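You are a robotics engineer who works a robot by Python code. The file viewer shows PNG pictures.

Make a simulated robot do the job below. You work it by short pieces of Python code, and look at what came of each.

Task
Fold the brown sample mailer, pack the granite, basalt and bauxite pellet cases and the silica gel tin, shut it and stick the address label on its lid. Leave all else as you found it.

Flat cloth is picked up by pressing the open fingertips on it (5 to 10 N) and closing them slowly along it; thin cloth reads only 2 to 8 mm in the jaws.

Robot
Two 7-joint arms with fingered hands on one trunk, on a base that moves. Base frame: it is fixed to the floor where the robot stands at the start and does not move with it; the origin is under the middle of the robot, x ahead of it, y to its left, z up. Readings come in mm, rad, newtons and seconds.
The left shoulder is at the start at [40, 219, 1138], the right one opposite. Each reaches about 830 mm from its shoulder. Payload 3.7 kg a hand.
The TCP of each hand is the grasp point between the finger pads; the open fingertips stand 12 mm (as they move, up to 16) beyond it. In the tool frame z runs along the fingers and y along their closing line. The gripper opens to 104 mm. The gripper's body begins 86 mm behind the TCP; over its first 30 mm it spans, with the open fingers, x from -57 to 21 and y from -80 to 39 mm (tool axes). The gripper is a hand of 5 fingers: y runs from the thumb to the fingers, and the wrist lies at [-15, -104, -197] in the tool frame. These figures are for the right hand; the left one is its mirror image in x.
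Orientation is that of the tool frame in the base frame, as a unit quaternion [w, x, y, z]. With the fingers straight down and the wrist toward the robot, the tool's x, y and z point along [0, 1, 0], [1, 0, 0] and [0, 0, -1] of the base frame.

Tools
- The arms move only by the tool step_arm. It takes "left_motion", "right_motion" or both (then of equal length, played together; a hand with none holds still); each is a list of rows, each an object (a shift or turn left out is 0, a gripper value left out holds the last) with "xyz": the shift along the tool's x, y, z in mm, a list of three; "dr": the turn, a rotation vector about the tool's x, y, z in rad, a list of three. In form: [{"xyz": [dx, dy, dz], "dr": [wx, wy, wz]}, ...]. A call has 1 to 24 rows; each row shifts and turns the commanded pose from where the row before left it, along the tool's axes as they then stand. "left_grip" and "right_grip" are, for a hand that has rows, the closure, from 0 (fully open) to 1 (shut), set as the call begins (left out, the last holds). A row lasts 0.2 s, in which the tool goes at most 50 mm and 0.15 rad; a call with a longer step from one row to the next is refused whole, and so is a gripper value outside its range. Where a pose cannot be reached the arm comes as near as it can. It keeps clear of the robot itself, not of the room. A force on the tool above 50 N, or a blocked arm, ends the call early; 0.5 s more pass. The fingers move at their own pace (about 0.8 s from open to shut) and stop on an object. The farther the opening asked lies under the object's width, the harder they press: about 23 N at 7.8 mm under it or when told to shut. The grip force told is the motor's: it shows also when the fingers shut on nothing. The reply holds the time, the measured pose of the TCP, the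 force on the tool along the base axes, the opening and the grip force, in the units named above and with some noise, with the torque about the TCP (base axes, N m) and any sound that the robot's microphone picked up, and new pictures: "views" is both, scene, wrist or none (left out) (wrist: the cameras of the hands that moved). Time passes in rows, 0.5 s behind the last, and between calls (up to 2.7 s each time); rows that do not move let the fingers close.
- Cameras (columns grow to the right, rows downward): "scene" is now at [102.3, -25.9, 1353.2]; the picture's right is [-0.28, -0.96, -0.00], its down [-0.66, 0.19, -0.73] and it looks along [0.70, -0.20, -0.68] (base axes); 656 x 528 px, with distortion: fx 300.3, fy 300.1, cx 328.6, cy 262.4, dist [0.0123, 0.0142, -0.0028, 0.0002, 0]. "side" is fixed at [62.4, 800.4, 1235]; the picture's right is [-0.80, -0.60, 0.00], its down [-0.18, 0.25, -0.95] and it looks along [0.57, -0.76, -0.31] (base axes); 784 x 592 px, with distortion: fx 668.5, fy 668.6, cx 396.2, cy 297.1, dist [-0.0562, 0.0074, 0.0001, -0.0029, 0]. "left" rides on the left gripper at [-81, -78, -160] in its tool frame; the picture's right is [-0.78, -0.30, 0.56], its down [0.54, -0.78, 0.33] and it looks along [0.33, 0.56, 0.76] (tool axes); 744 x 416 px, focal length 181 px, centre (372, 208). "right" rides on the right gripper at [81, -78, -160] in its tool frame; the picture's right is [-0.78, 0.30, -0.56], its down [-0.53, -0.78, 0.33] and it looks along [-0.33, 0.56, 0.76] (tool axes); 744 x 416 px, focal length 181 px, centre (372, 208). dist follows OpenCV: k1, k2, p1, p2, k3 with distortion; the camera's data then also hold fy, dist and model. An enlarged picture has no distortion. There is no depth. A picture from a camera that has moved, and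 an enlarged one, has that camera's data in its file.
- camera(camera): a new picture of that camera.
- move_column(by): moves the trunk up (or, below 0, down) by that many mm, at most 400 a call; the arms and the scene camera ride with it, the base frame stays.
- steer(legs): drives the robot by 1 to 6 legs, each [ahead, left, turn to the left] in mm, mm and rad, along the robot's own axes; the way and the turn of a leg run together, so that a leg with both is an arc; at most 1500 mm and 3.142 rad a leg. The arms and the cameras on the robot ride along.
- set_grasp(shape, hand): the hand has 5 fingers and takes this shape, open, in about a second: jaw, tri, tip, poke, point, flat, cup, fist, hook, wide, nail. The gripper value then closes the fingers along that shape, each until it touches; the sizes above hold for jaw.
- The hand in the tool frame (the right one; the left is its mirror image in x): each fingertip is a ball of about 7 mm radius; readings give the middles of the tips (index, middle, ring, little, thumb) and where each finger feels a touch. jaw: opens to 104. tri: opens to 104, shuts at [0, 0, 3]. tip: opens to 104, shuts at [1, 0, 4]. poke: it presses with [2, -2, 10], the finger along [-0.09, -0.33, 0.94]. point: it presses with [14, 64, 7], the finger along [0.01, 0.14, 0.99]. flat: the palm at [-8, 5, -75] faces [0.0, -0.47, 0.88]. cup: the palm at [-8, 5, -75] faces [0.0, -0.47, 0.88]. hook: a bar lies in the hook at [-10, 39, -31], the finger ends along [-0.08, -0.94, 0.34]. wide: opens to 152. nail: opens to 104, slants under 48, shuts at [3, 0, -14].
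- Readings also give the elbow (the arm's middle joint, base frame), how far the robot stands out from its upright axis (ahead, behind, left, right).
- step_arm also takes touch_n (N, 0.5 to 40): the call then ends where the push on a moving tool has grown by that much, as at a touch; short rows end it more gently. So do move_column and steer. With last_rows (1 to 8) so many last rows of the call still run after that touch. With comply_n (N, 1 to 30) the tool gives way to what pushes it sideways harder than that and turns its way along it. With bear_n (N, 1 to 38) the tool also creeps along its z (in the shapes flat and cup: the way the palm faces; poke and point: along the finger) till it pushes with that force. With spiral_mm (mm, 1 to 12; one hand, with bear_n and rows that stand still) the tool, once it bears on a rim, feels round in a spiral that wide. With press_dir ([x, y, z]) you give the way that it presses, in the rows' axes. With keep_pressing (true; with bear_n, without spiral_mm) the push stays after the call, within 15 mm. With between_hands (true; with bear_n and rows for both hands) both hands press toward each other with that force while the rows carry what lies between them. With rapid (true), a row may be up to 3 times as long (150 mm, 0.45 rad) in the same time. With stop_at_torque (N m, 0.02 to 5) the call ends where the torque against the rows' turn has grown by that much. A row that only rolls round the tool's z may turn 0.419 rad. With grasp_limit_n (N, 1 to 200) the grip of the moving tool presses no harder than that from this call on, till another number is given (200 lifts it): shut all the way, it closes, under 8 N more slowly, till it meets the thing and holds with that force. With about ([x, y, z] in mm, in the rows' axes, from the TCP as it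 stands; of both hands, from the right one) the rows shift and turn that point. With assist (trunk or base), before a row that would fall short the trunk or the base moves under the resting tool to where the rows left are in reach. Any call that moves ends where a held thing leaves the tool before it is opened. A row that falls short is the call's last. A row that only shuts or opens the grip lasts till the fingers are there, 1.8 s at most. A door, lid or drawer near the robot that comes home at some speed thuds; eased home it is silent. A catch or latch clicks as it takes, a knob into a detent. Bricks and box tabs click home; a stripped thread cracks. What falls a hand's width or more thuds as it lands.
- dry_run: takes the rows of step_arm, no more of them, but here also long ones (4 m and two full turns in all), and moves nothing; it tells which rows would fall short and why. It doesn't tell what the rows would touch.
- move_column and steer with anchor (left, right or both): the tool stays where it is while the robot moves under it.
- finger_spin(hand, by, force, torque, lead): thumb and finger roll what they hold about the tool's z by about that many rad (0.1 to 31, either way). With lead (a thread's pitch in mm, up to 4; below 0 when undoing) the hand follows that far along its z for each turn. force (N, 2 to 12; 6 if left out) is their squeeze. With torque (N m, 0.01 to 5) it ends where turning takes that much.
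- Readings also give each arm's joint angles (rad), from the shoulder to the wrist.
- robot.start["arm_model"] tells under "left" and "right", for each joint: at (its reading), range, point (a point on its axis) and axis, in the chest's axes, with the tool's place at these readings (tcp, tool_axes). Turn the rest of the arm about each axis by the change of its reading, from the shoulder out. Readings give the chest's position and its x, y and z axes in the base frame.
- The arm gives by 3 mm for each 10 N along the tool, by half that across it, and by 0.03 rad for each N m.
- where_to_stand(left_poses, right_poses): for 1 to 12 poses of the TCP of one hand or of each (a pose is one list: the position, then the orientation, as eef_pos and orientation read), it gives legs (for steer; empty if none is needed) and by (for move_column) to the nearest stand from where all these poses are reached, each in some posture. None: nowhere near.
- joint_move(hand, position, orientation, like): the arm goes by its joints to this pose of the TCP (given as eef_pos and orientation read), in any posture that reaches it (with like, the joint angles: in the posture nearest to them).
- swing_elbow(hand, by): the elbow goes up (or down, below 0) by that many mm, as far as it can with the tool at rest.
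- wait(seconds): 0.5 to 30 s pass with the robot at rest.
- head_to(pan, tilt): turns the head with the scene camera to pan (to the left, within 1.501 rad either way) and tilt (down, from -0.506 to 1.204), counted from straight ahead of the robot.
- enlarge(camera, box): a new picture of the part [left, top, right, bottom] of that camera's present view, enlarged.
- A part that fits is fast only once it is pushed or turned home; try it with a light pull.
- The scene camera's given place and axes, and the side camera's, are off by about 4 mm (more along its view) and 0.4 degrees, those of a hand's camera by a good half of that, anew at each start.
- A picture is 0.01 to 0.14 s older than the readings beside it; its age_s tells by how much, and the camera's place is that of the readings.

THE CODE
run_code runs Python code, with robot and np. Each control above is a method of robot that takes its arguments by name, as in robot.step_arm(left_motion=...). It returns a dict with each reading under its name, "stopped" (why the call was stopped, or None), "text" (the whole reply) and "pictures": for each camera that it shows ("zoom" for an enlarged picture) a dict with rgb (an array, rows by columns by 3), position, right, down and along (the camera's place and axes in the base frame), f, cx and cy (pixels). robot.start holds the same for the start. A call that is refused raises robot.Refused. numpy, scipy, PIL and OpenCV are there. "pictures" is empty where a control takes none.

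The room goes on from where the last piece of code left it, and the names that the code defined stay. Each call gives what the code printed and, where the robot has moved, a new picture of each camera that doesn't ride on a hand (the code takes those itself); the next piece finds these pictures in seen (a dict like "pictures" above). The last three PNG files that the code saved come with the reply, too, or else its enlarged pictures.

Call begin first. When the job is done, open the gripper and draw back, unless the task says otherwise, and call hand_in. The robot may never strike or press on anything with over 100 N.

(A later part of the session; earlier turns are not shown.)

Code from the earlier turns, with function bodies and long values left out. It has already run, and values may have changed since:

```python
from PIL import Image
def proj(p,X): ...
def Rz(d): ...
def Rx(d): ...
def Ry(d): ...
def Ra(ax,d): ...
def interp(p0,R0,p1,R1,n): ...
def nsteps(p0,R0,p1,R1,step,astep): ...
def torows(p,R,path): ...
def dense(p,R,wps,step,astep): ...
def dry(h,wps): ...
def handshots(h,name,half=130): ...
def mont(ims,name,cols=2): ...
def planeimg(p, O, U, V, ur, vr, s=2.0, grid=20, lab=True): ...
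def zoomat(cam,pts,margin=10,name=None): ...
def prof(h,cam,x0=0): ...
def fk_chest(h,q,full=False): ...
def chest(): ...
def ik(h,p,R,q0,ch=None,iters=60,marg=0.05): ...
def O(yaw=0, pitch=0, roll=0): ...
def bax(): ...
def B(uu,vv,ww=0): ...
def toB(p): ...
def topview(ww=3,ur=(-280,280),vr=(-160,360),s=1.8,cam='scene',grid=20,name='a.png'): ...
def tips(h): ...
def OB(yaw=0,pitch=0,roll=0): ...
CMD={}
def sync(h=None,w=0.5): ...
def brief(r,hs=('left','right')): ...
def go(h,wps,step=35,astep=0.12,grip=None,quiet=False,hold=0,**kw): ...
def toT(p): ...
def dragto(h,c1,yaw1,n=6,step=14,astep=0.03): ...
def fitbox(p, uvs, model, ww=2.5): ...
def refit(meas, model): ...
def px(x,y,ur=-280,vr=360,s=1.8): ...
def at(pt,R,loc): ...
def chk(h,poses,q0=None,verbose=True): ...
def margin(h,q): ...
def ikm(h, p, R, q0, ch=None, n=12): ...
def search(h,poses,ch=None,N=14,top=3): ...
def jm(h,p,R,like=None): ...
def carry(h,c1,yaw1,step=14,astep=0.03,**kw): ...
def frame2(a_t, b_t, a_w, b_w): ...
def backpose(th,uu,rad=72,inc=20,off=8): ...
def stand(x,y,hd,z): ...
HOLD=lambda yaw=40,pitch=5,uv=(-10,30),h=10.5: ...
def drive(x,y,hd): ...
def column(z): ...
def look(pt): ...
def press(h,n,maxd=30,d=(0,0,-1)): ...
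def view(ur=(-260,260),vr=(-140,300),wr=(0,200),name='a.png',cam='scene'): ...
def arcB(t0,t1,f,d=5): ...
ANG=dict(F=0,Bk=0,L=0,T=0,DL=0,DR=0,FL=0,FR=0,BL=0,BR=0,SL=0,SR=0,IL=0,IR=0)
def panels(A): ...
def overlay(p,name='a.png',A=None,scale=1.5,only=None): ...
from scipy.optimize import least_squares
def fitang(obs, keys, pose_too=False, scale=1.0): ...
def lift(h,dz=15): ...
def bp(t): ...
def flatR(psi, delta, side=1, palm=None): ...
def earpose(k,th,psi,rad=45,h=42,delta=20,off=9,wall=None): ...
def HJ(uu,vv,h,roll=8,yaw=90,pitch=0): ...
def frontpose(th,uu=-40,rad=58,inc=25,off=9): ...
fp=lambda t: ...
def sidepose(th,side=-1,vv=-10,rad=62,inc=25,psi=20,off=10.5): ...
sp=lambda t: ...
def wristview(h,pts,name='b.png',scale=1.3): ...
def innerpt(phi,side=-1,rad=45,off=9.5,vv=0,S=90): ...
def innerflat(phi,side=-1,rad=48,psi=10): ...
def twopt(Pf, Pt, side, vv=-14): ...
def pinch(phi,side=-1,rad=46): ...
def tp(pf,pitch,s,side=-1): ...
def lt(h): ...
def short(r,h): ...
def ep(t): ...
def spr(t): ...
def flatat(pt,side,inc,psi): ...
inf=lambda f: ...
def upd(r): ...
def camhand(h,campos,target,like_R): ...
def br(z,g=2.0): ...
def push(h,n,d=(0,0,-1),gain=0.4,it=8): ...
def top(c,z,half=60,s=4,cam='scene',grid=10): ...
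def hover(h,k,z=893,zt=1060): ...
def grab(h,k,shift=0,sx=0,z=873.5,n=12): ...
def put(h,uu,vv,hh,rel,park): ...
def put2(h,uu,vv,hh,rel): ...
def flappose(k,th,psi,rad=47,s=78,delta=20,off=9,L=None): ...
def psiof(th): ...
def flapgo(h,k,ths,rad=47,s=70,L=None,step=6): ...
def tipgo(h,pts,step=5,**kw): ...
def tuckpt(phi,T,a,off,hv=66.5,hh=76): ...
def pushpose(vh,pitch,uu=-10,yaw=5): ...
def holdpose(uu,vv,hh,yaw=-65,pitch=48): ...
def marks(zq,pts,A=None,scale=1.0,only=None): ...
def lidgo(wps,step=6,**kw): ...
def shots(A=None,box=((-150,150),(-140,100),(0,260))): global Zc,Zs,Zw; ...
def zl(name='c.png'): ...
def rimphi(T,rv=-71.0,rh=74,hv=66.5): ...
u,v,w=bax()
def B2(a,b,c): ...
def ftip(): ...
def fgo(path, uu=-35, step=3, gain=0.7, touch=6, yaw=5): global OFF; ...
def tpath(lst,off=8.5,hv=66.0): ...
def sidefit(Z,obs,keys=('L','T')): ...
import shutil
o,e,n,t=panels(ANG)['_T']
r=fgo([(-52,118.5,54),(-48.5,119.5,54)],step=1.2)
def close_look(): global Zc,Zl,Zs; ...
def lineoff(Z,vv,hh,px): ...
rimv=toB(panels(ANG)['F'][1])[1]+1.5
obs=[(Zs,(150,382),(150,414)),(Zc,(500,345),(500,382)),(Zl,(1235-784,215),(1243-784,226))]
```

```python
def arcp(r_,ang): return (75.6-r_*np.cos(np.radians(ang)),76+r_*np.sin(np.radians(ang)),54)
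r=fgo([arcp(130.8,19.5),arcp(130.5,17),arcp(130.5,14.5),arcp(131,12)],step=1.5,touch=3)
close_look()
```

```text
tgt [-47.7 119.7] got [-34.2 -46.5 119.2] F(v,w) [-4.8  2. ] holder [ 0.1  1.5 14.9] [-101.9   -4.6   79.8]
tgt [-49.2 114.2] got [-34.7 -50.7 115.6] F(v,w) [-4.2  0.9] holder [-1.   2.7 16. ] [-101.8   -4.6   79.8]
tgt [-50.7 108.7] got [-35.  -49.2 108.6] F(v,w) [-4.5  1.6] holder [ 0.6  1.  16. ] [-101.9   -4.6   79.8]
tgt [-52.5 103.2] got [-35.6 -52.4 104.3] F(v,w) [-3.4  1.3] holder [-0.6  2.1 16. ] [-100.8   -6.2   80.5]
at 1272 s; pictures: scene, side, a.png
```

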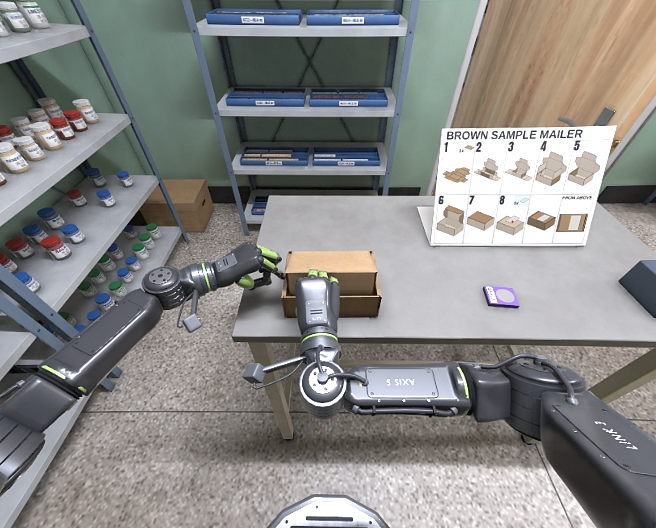

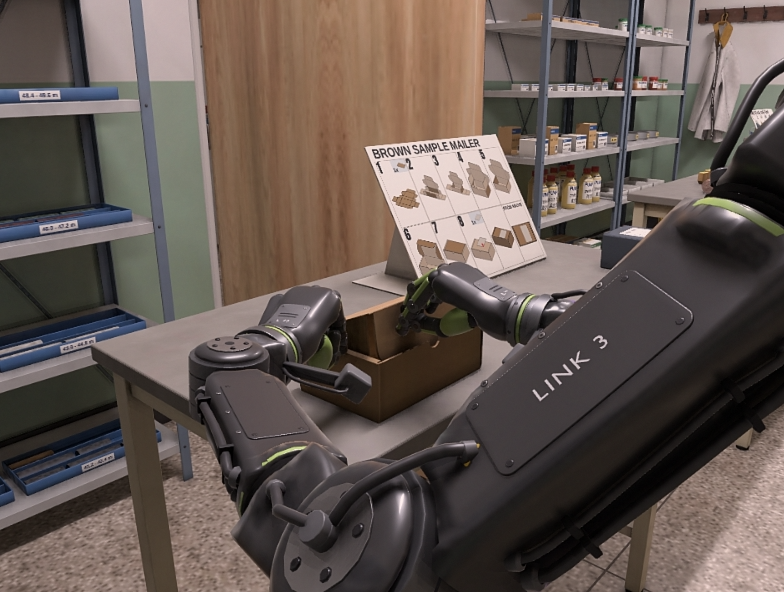

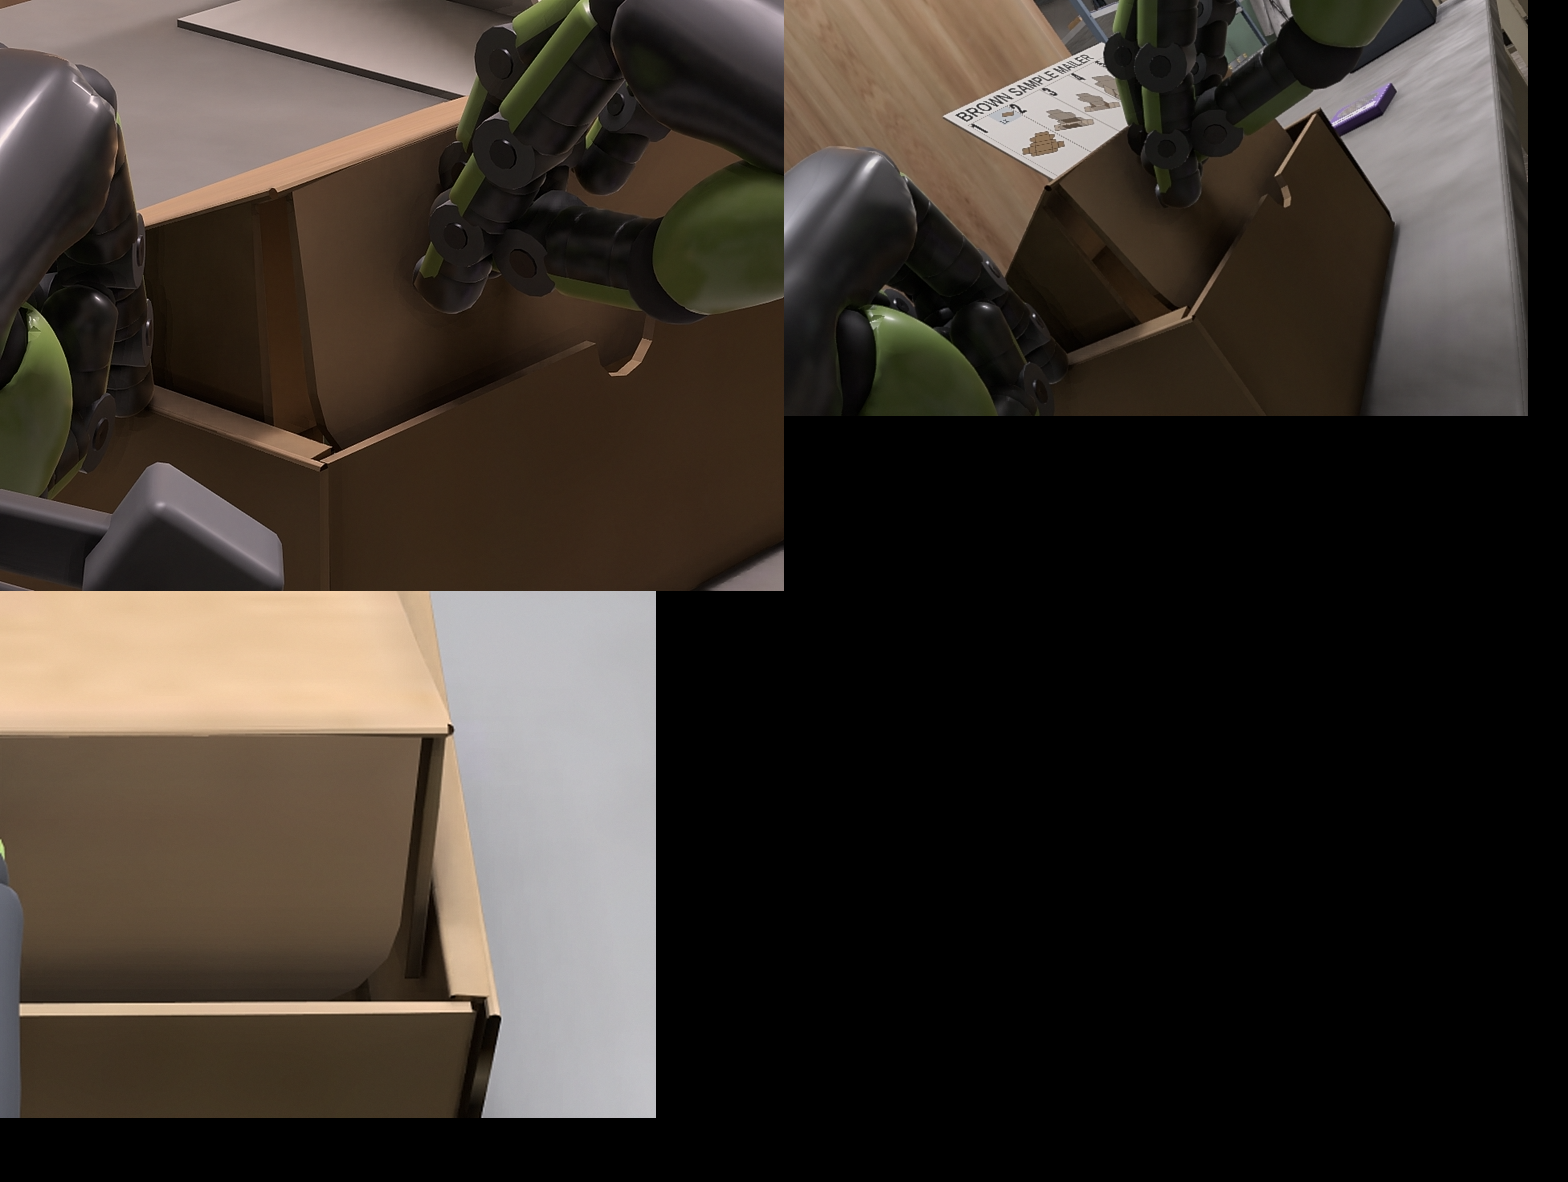

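```python
r=fgo([arcp(132,9.5),arcp(134,7.5)],step=1.5,touch=3)
r=go('right',[at(B2(-35,-68,93),OB(5,54),[-10.2,2.3,3.4]),at(B2(-35,-90,105),OB(5,50),[-10.2,2.3,3.4])],step=3,hold=2)
A=dict(ANG); A['L']=79; A['T']=95; shots(A,((-130,130),(-110,90),(0,150)))
```

```text
tgt [-54.6  97.8] got [-35.4 -53.3  96.2] F(v,w) [-5.6  0.6] holder [ 6.8  3.  16.8] [-101.1   -6.3   79.1]
tgt [-57.3  93.5] got [-34.6 -54.5  91.3] F(v,w) [ 0.2 -0.5] holder [-4.5  3.5 16.3] [-103.    -8.    79.8]
R p=[455.2 207.9 964.9] F=[ 0.1 -0.6  0.2] gap=0.0 gf=22.9 |  left_mean force: [-1.19, 1.67, 9.74] / left_touch: [[-3.9, 7.2, 11.0], -, -, -, -] / right_mean force: [-0.21, 0.25, 0.16]
     err [-0.4 -1.  -0.5] 0.4
at 1279 s; pictures: scene, side, a.png, b.png
```

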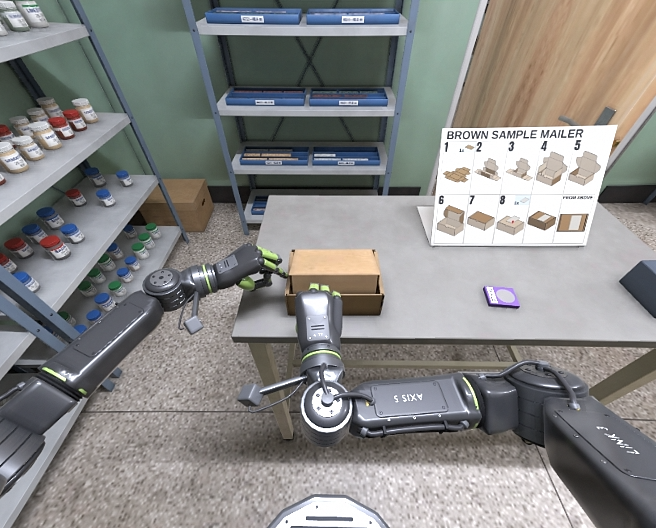

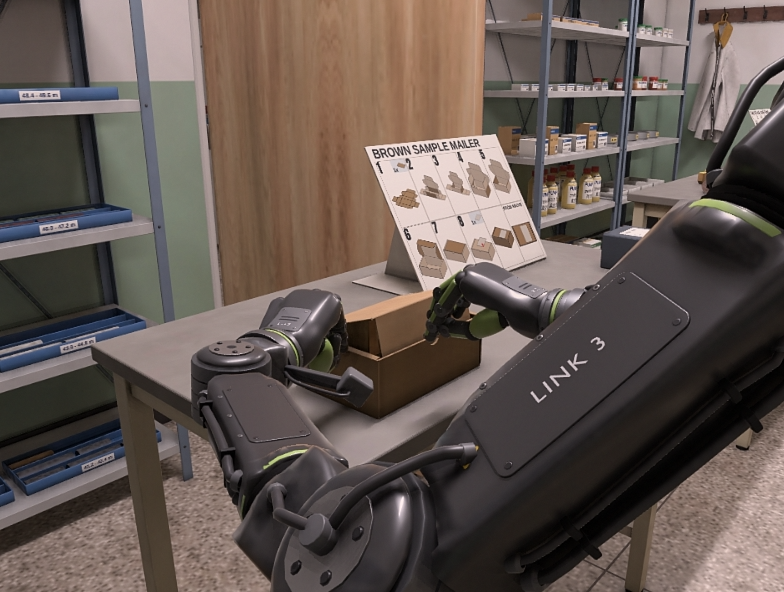

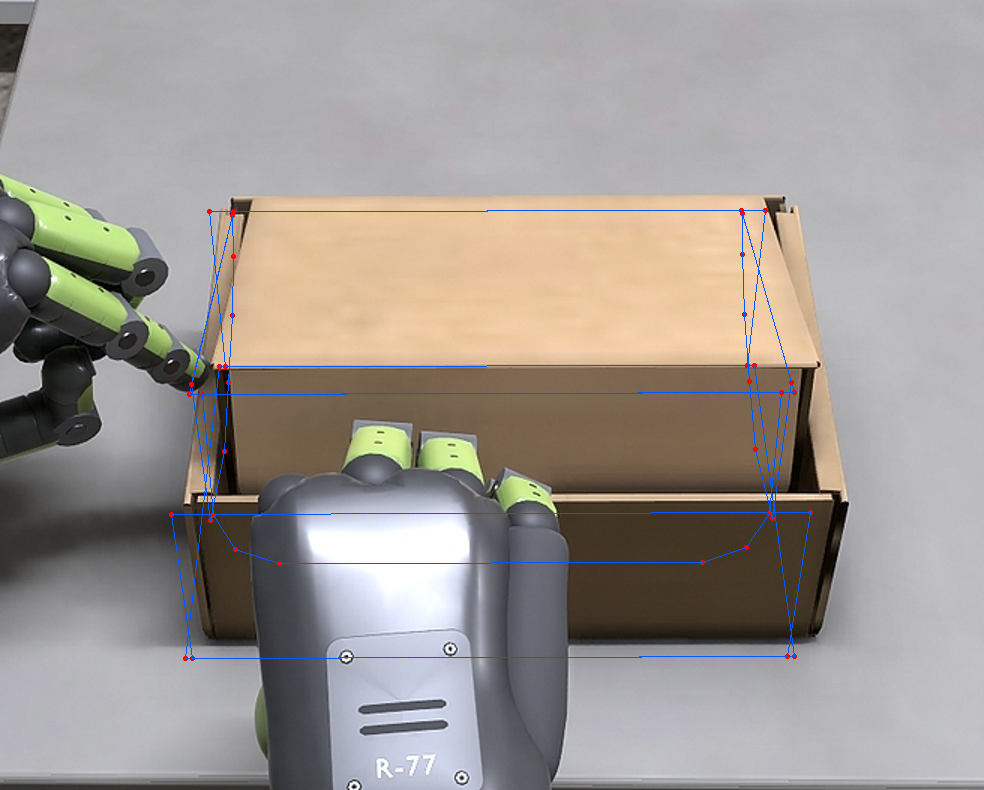

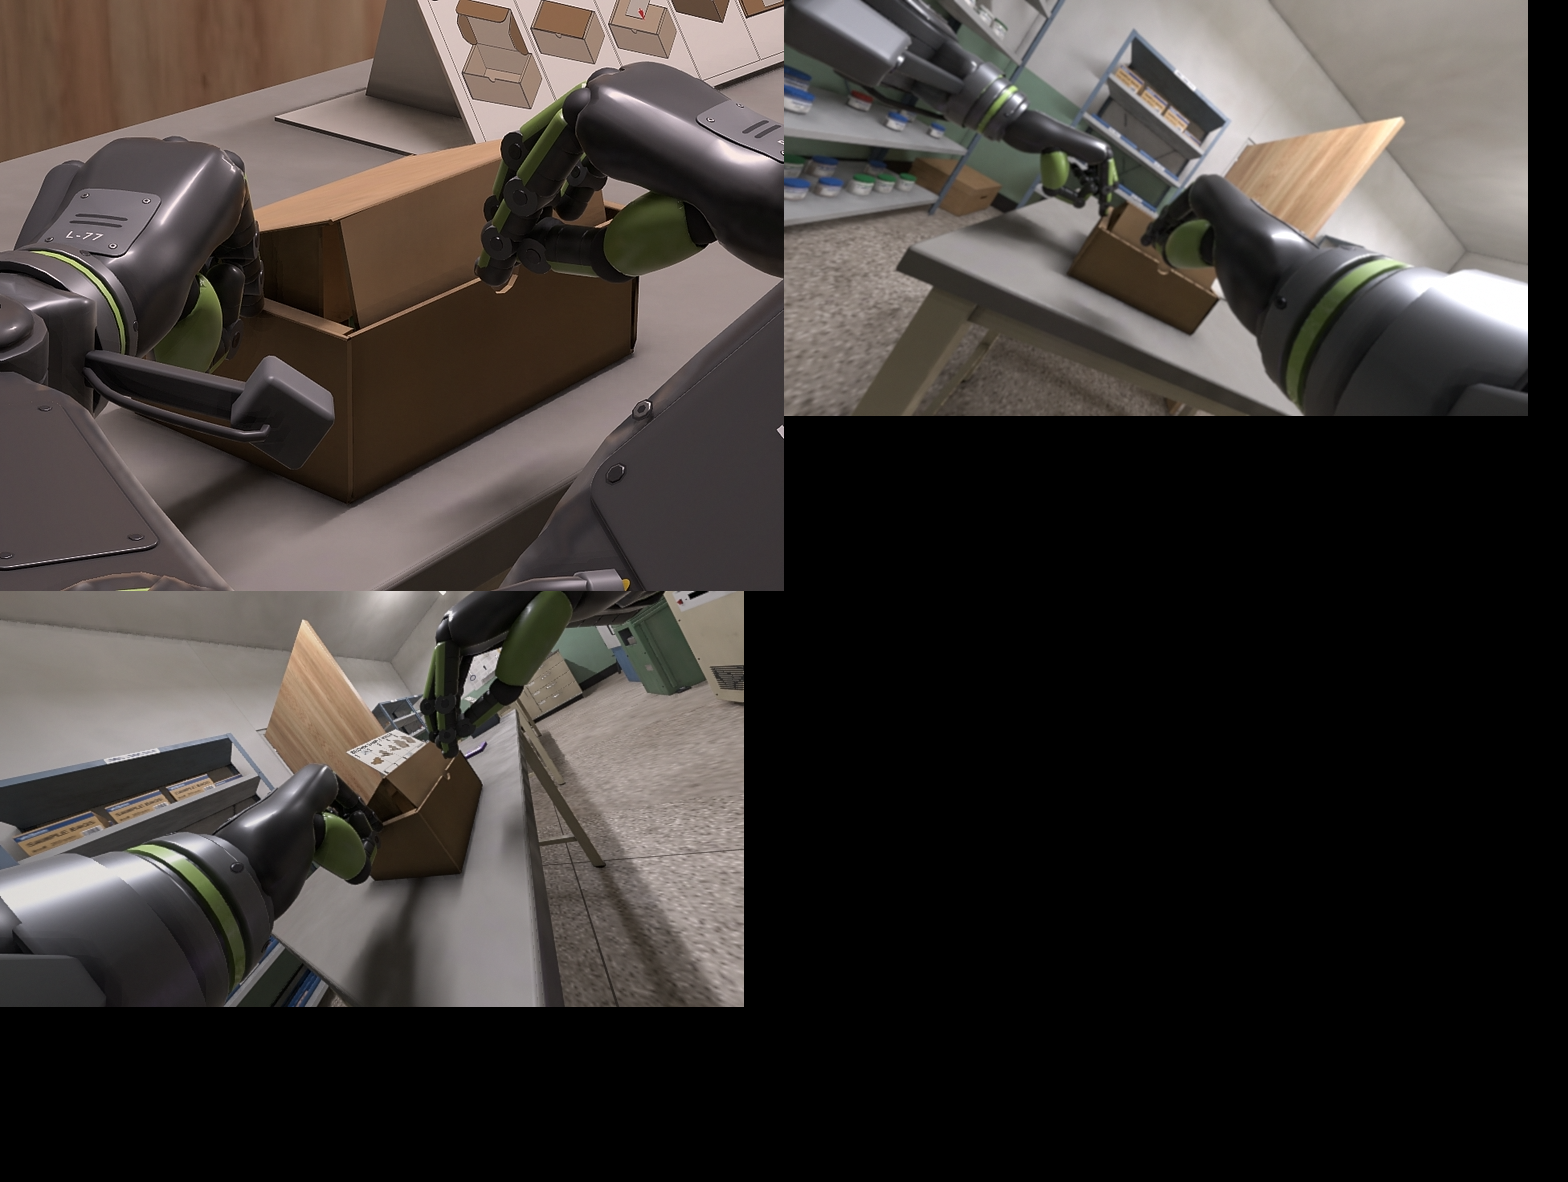

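```python
p,R=CMD['left']
r=go('left',[(p-8*u+18*w,R),(p-40*u+50*w,R)],step=6,quiet=True)
r=go('right',[at(B2(-10,-140,150),OB(5,30),[-10.2,2.3,3.4]),(B2(120,-120,230),OB(10,10))],step=15,quiet=True); sync()
Zs=view((-140,150),(-100,110),(0,140),None); overlay(Zs,'a.png',only=['F','Bk','L','base'])
```

```text
at 1286 s; pictures: scene, side, a.png
```

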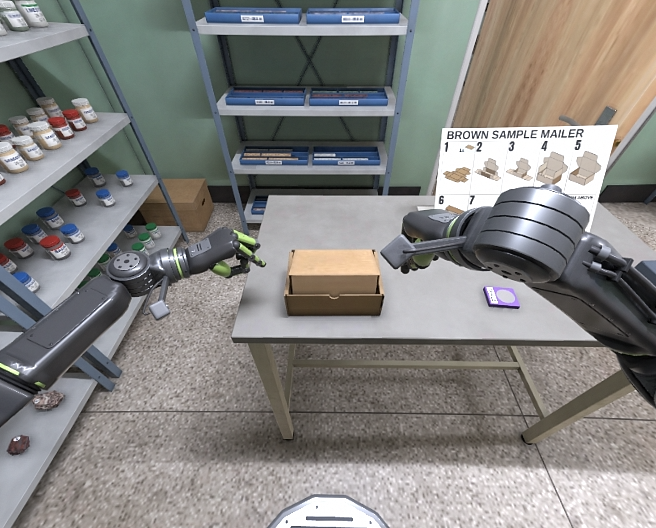

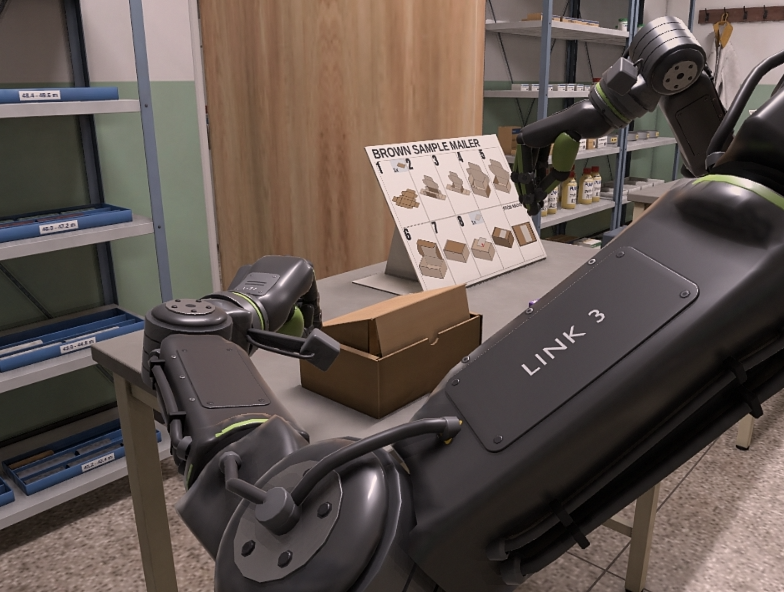

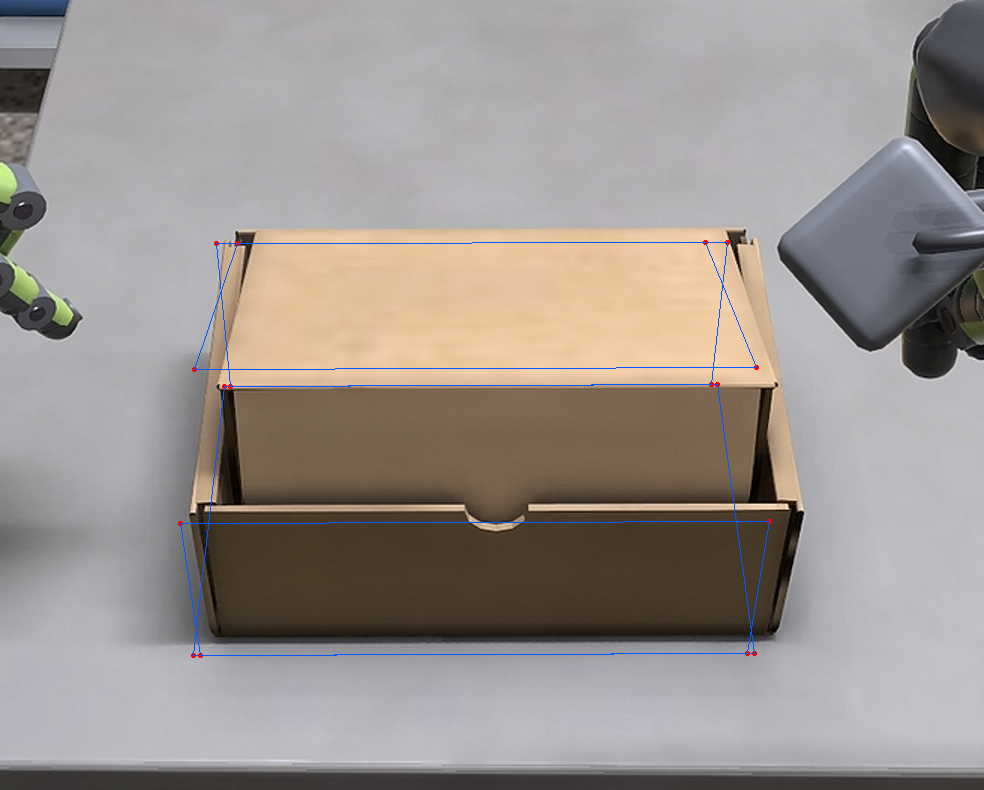

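```python
fitang([(Zs,(237,231),'Bk',1),(Zs,(745,230),'Bk',2),(Zs,(219,386),'L',1),(Zs,(776,384),'L',2),(Zs,(202,508),'F',1),(Zs,(790,507),'F',2),(Zs,(217,634),'F',0),(Zs,(770,632),'F',3),(Zs,(191,514),'SL',1),(Zs,(803,512),'SR',1)],['L','F','Bk'],pose_too=True,scale=1.5)
u,v,w=bax()
ph0=ANG['L']+ANG['Bk']-90; hv=toB(panels(ANG)['_L'][0])[1]; print(ph0,hv)
loc=np.array([-10.2,2.3,3.4])
def lidp(ph,s=112,off=8.5,pitch=10): 
    q=tuckpt(ph,0,s-130,off,hv); return at(B2(0,q[0],q[1]),OB(10,pitch),loc)
r=go('right',[lidp(ph0,off=60),lidp(ph0,off=20)],step=15,quiet=True); sync('right')
r=go('right',[lidp(ph0),lidp(78),lidp(84),lidp(88)],step=2.5,touch_n=6,hold=2)
print(toB(tips('right')[1]))
A=dict(ANG); A['L']=88+90-ANG['Bk']; A['T']=85; shots(A,((-130,130),(-110,90),(0,150)))
```

```text
{'L': 75.8, 'F': 92.2, 'Bk': 84.3} res [-0.2  0.3 -0.3  0.3  0.9 -0.3 -0.9  0.2  1.4  0.3 -0.9  0.   3.8  1.  -3.4  1.3  0.2 -0.8 -0.7 -0.5] {'c': array([554.72 , 152.114, 860.   ]), 'yaw': np.float64(-4.324606616785832)}
70.08964375312743 73.80313902580956
R p=[510.6 162.3 950.3] F=[0.1 0.3 0.6] gap=0.0 gf=23.0 |  left_mean force: [0.02, 0.19, 0.06] / right_mean force: [0.22, -0.18, 0.95]
     err [-2.8  0.5 -1.1] 0.4
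[  4.921 -39.307  87.117]
at 1295 s; pictures: scene, side, a.png, b.png
```

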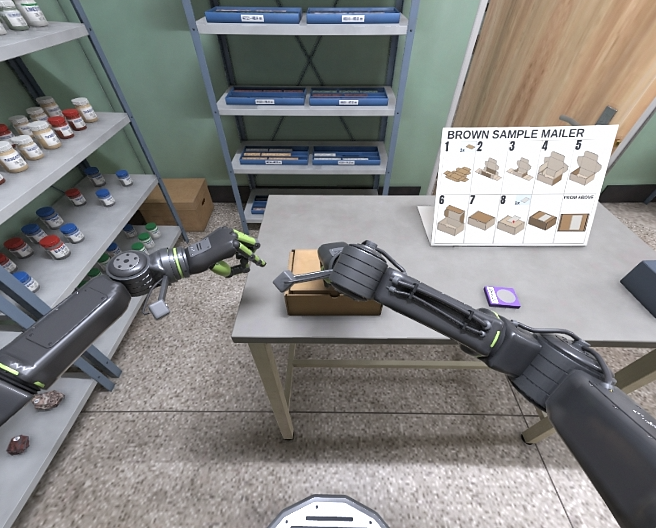

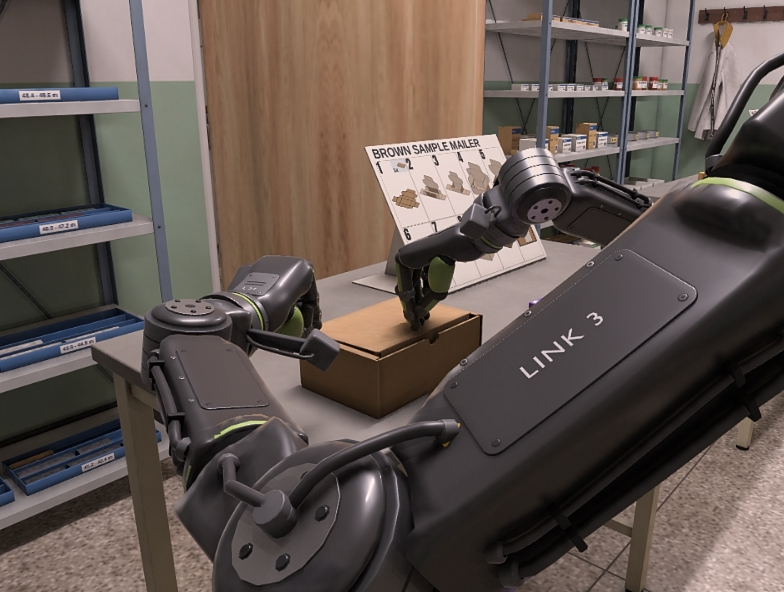

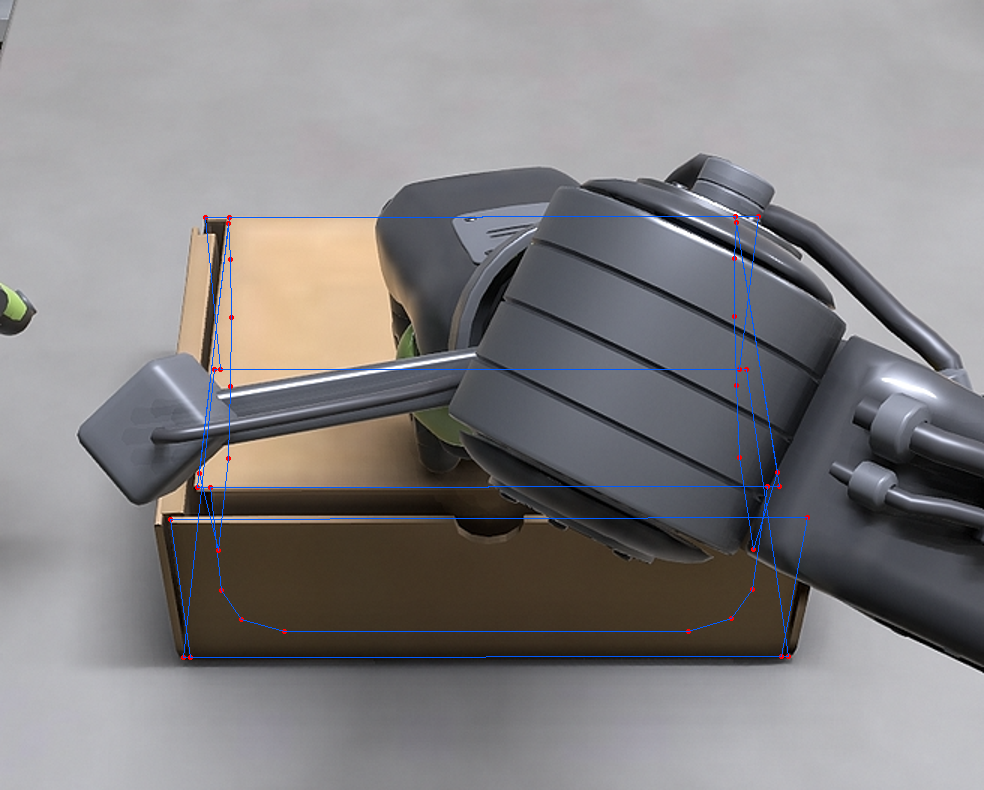

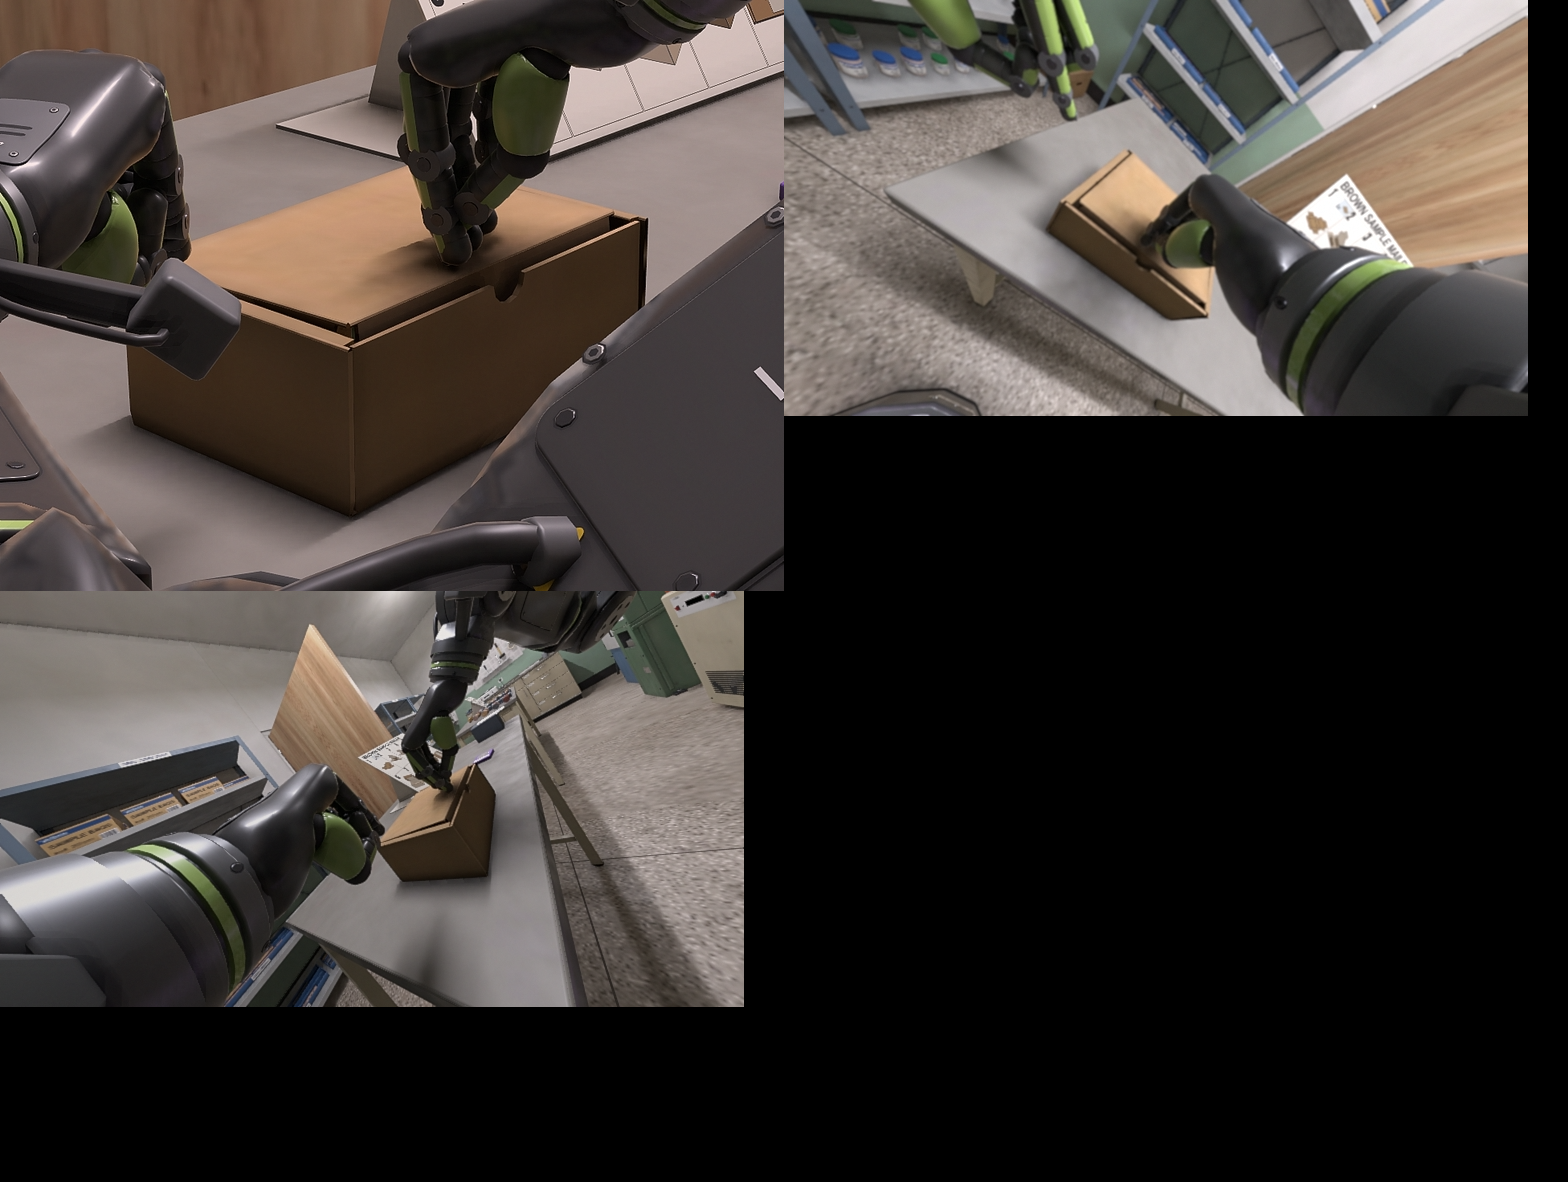

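```python
p,R=CMD['right']
r=go('right',[(p-[0,0,14],R)],step=1,touch_n=5)
print(toB(tips('right')[1]))
r=upd(robot.wait(seconds=2)); brief(r)
shots(None,((-130,130),(-110,90),(0,150))); shutil.copy('b.png','c.png')
r=go('right',[(p+[0,0,12],R)],step=2,quiet=True); r=go('right',[(B(20,-60,170),R),(B(200,-100,230),OB(20,0))],step=20,quiet=True); sync()
upd(robot.wait(seconds=2))
A=dict(ANG); A['L']=90+90-ANG['Bk']; A['T']=85; shots(A,((-130,130),(-90,90),(0,100)))
```

```text
R p=[512.  160.7 942.1] F=[0.1 0.4 1.3] gap=0.0 gf=23.1 |  stopped in row 13 (right hand): the force on the tool changed by as much as was asked; the commanded pose now lies on the row's line, as far along as the tool got
     err [-1.4 -1.1  4.7] 0.4
[  6.411 -37.791  78.917]
L p=[551.9 301.1 982.2] F=[-0.1  0.   0.3] gap=0.2 gf=0.1 | R p=[512.  160.7 942.1] F=[-0.4  0.1  1.2] gap=0.0 gf=23.2 |  left_mean force: [0.14, 0.01, 0.05] / right_mean force: [-0.17, 0.05, 1.64]
at 1309 s; pictures: scene, side, c.png, a.png, b.png
```

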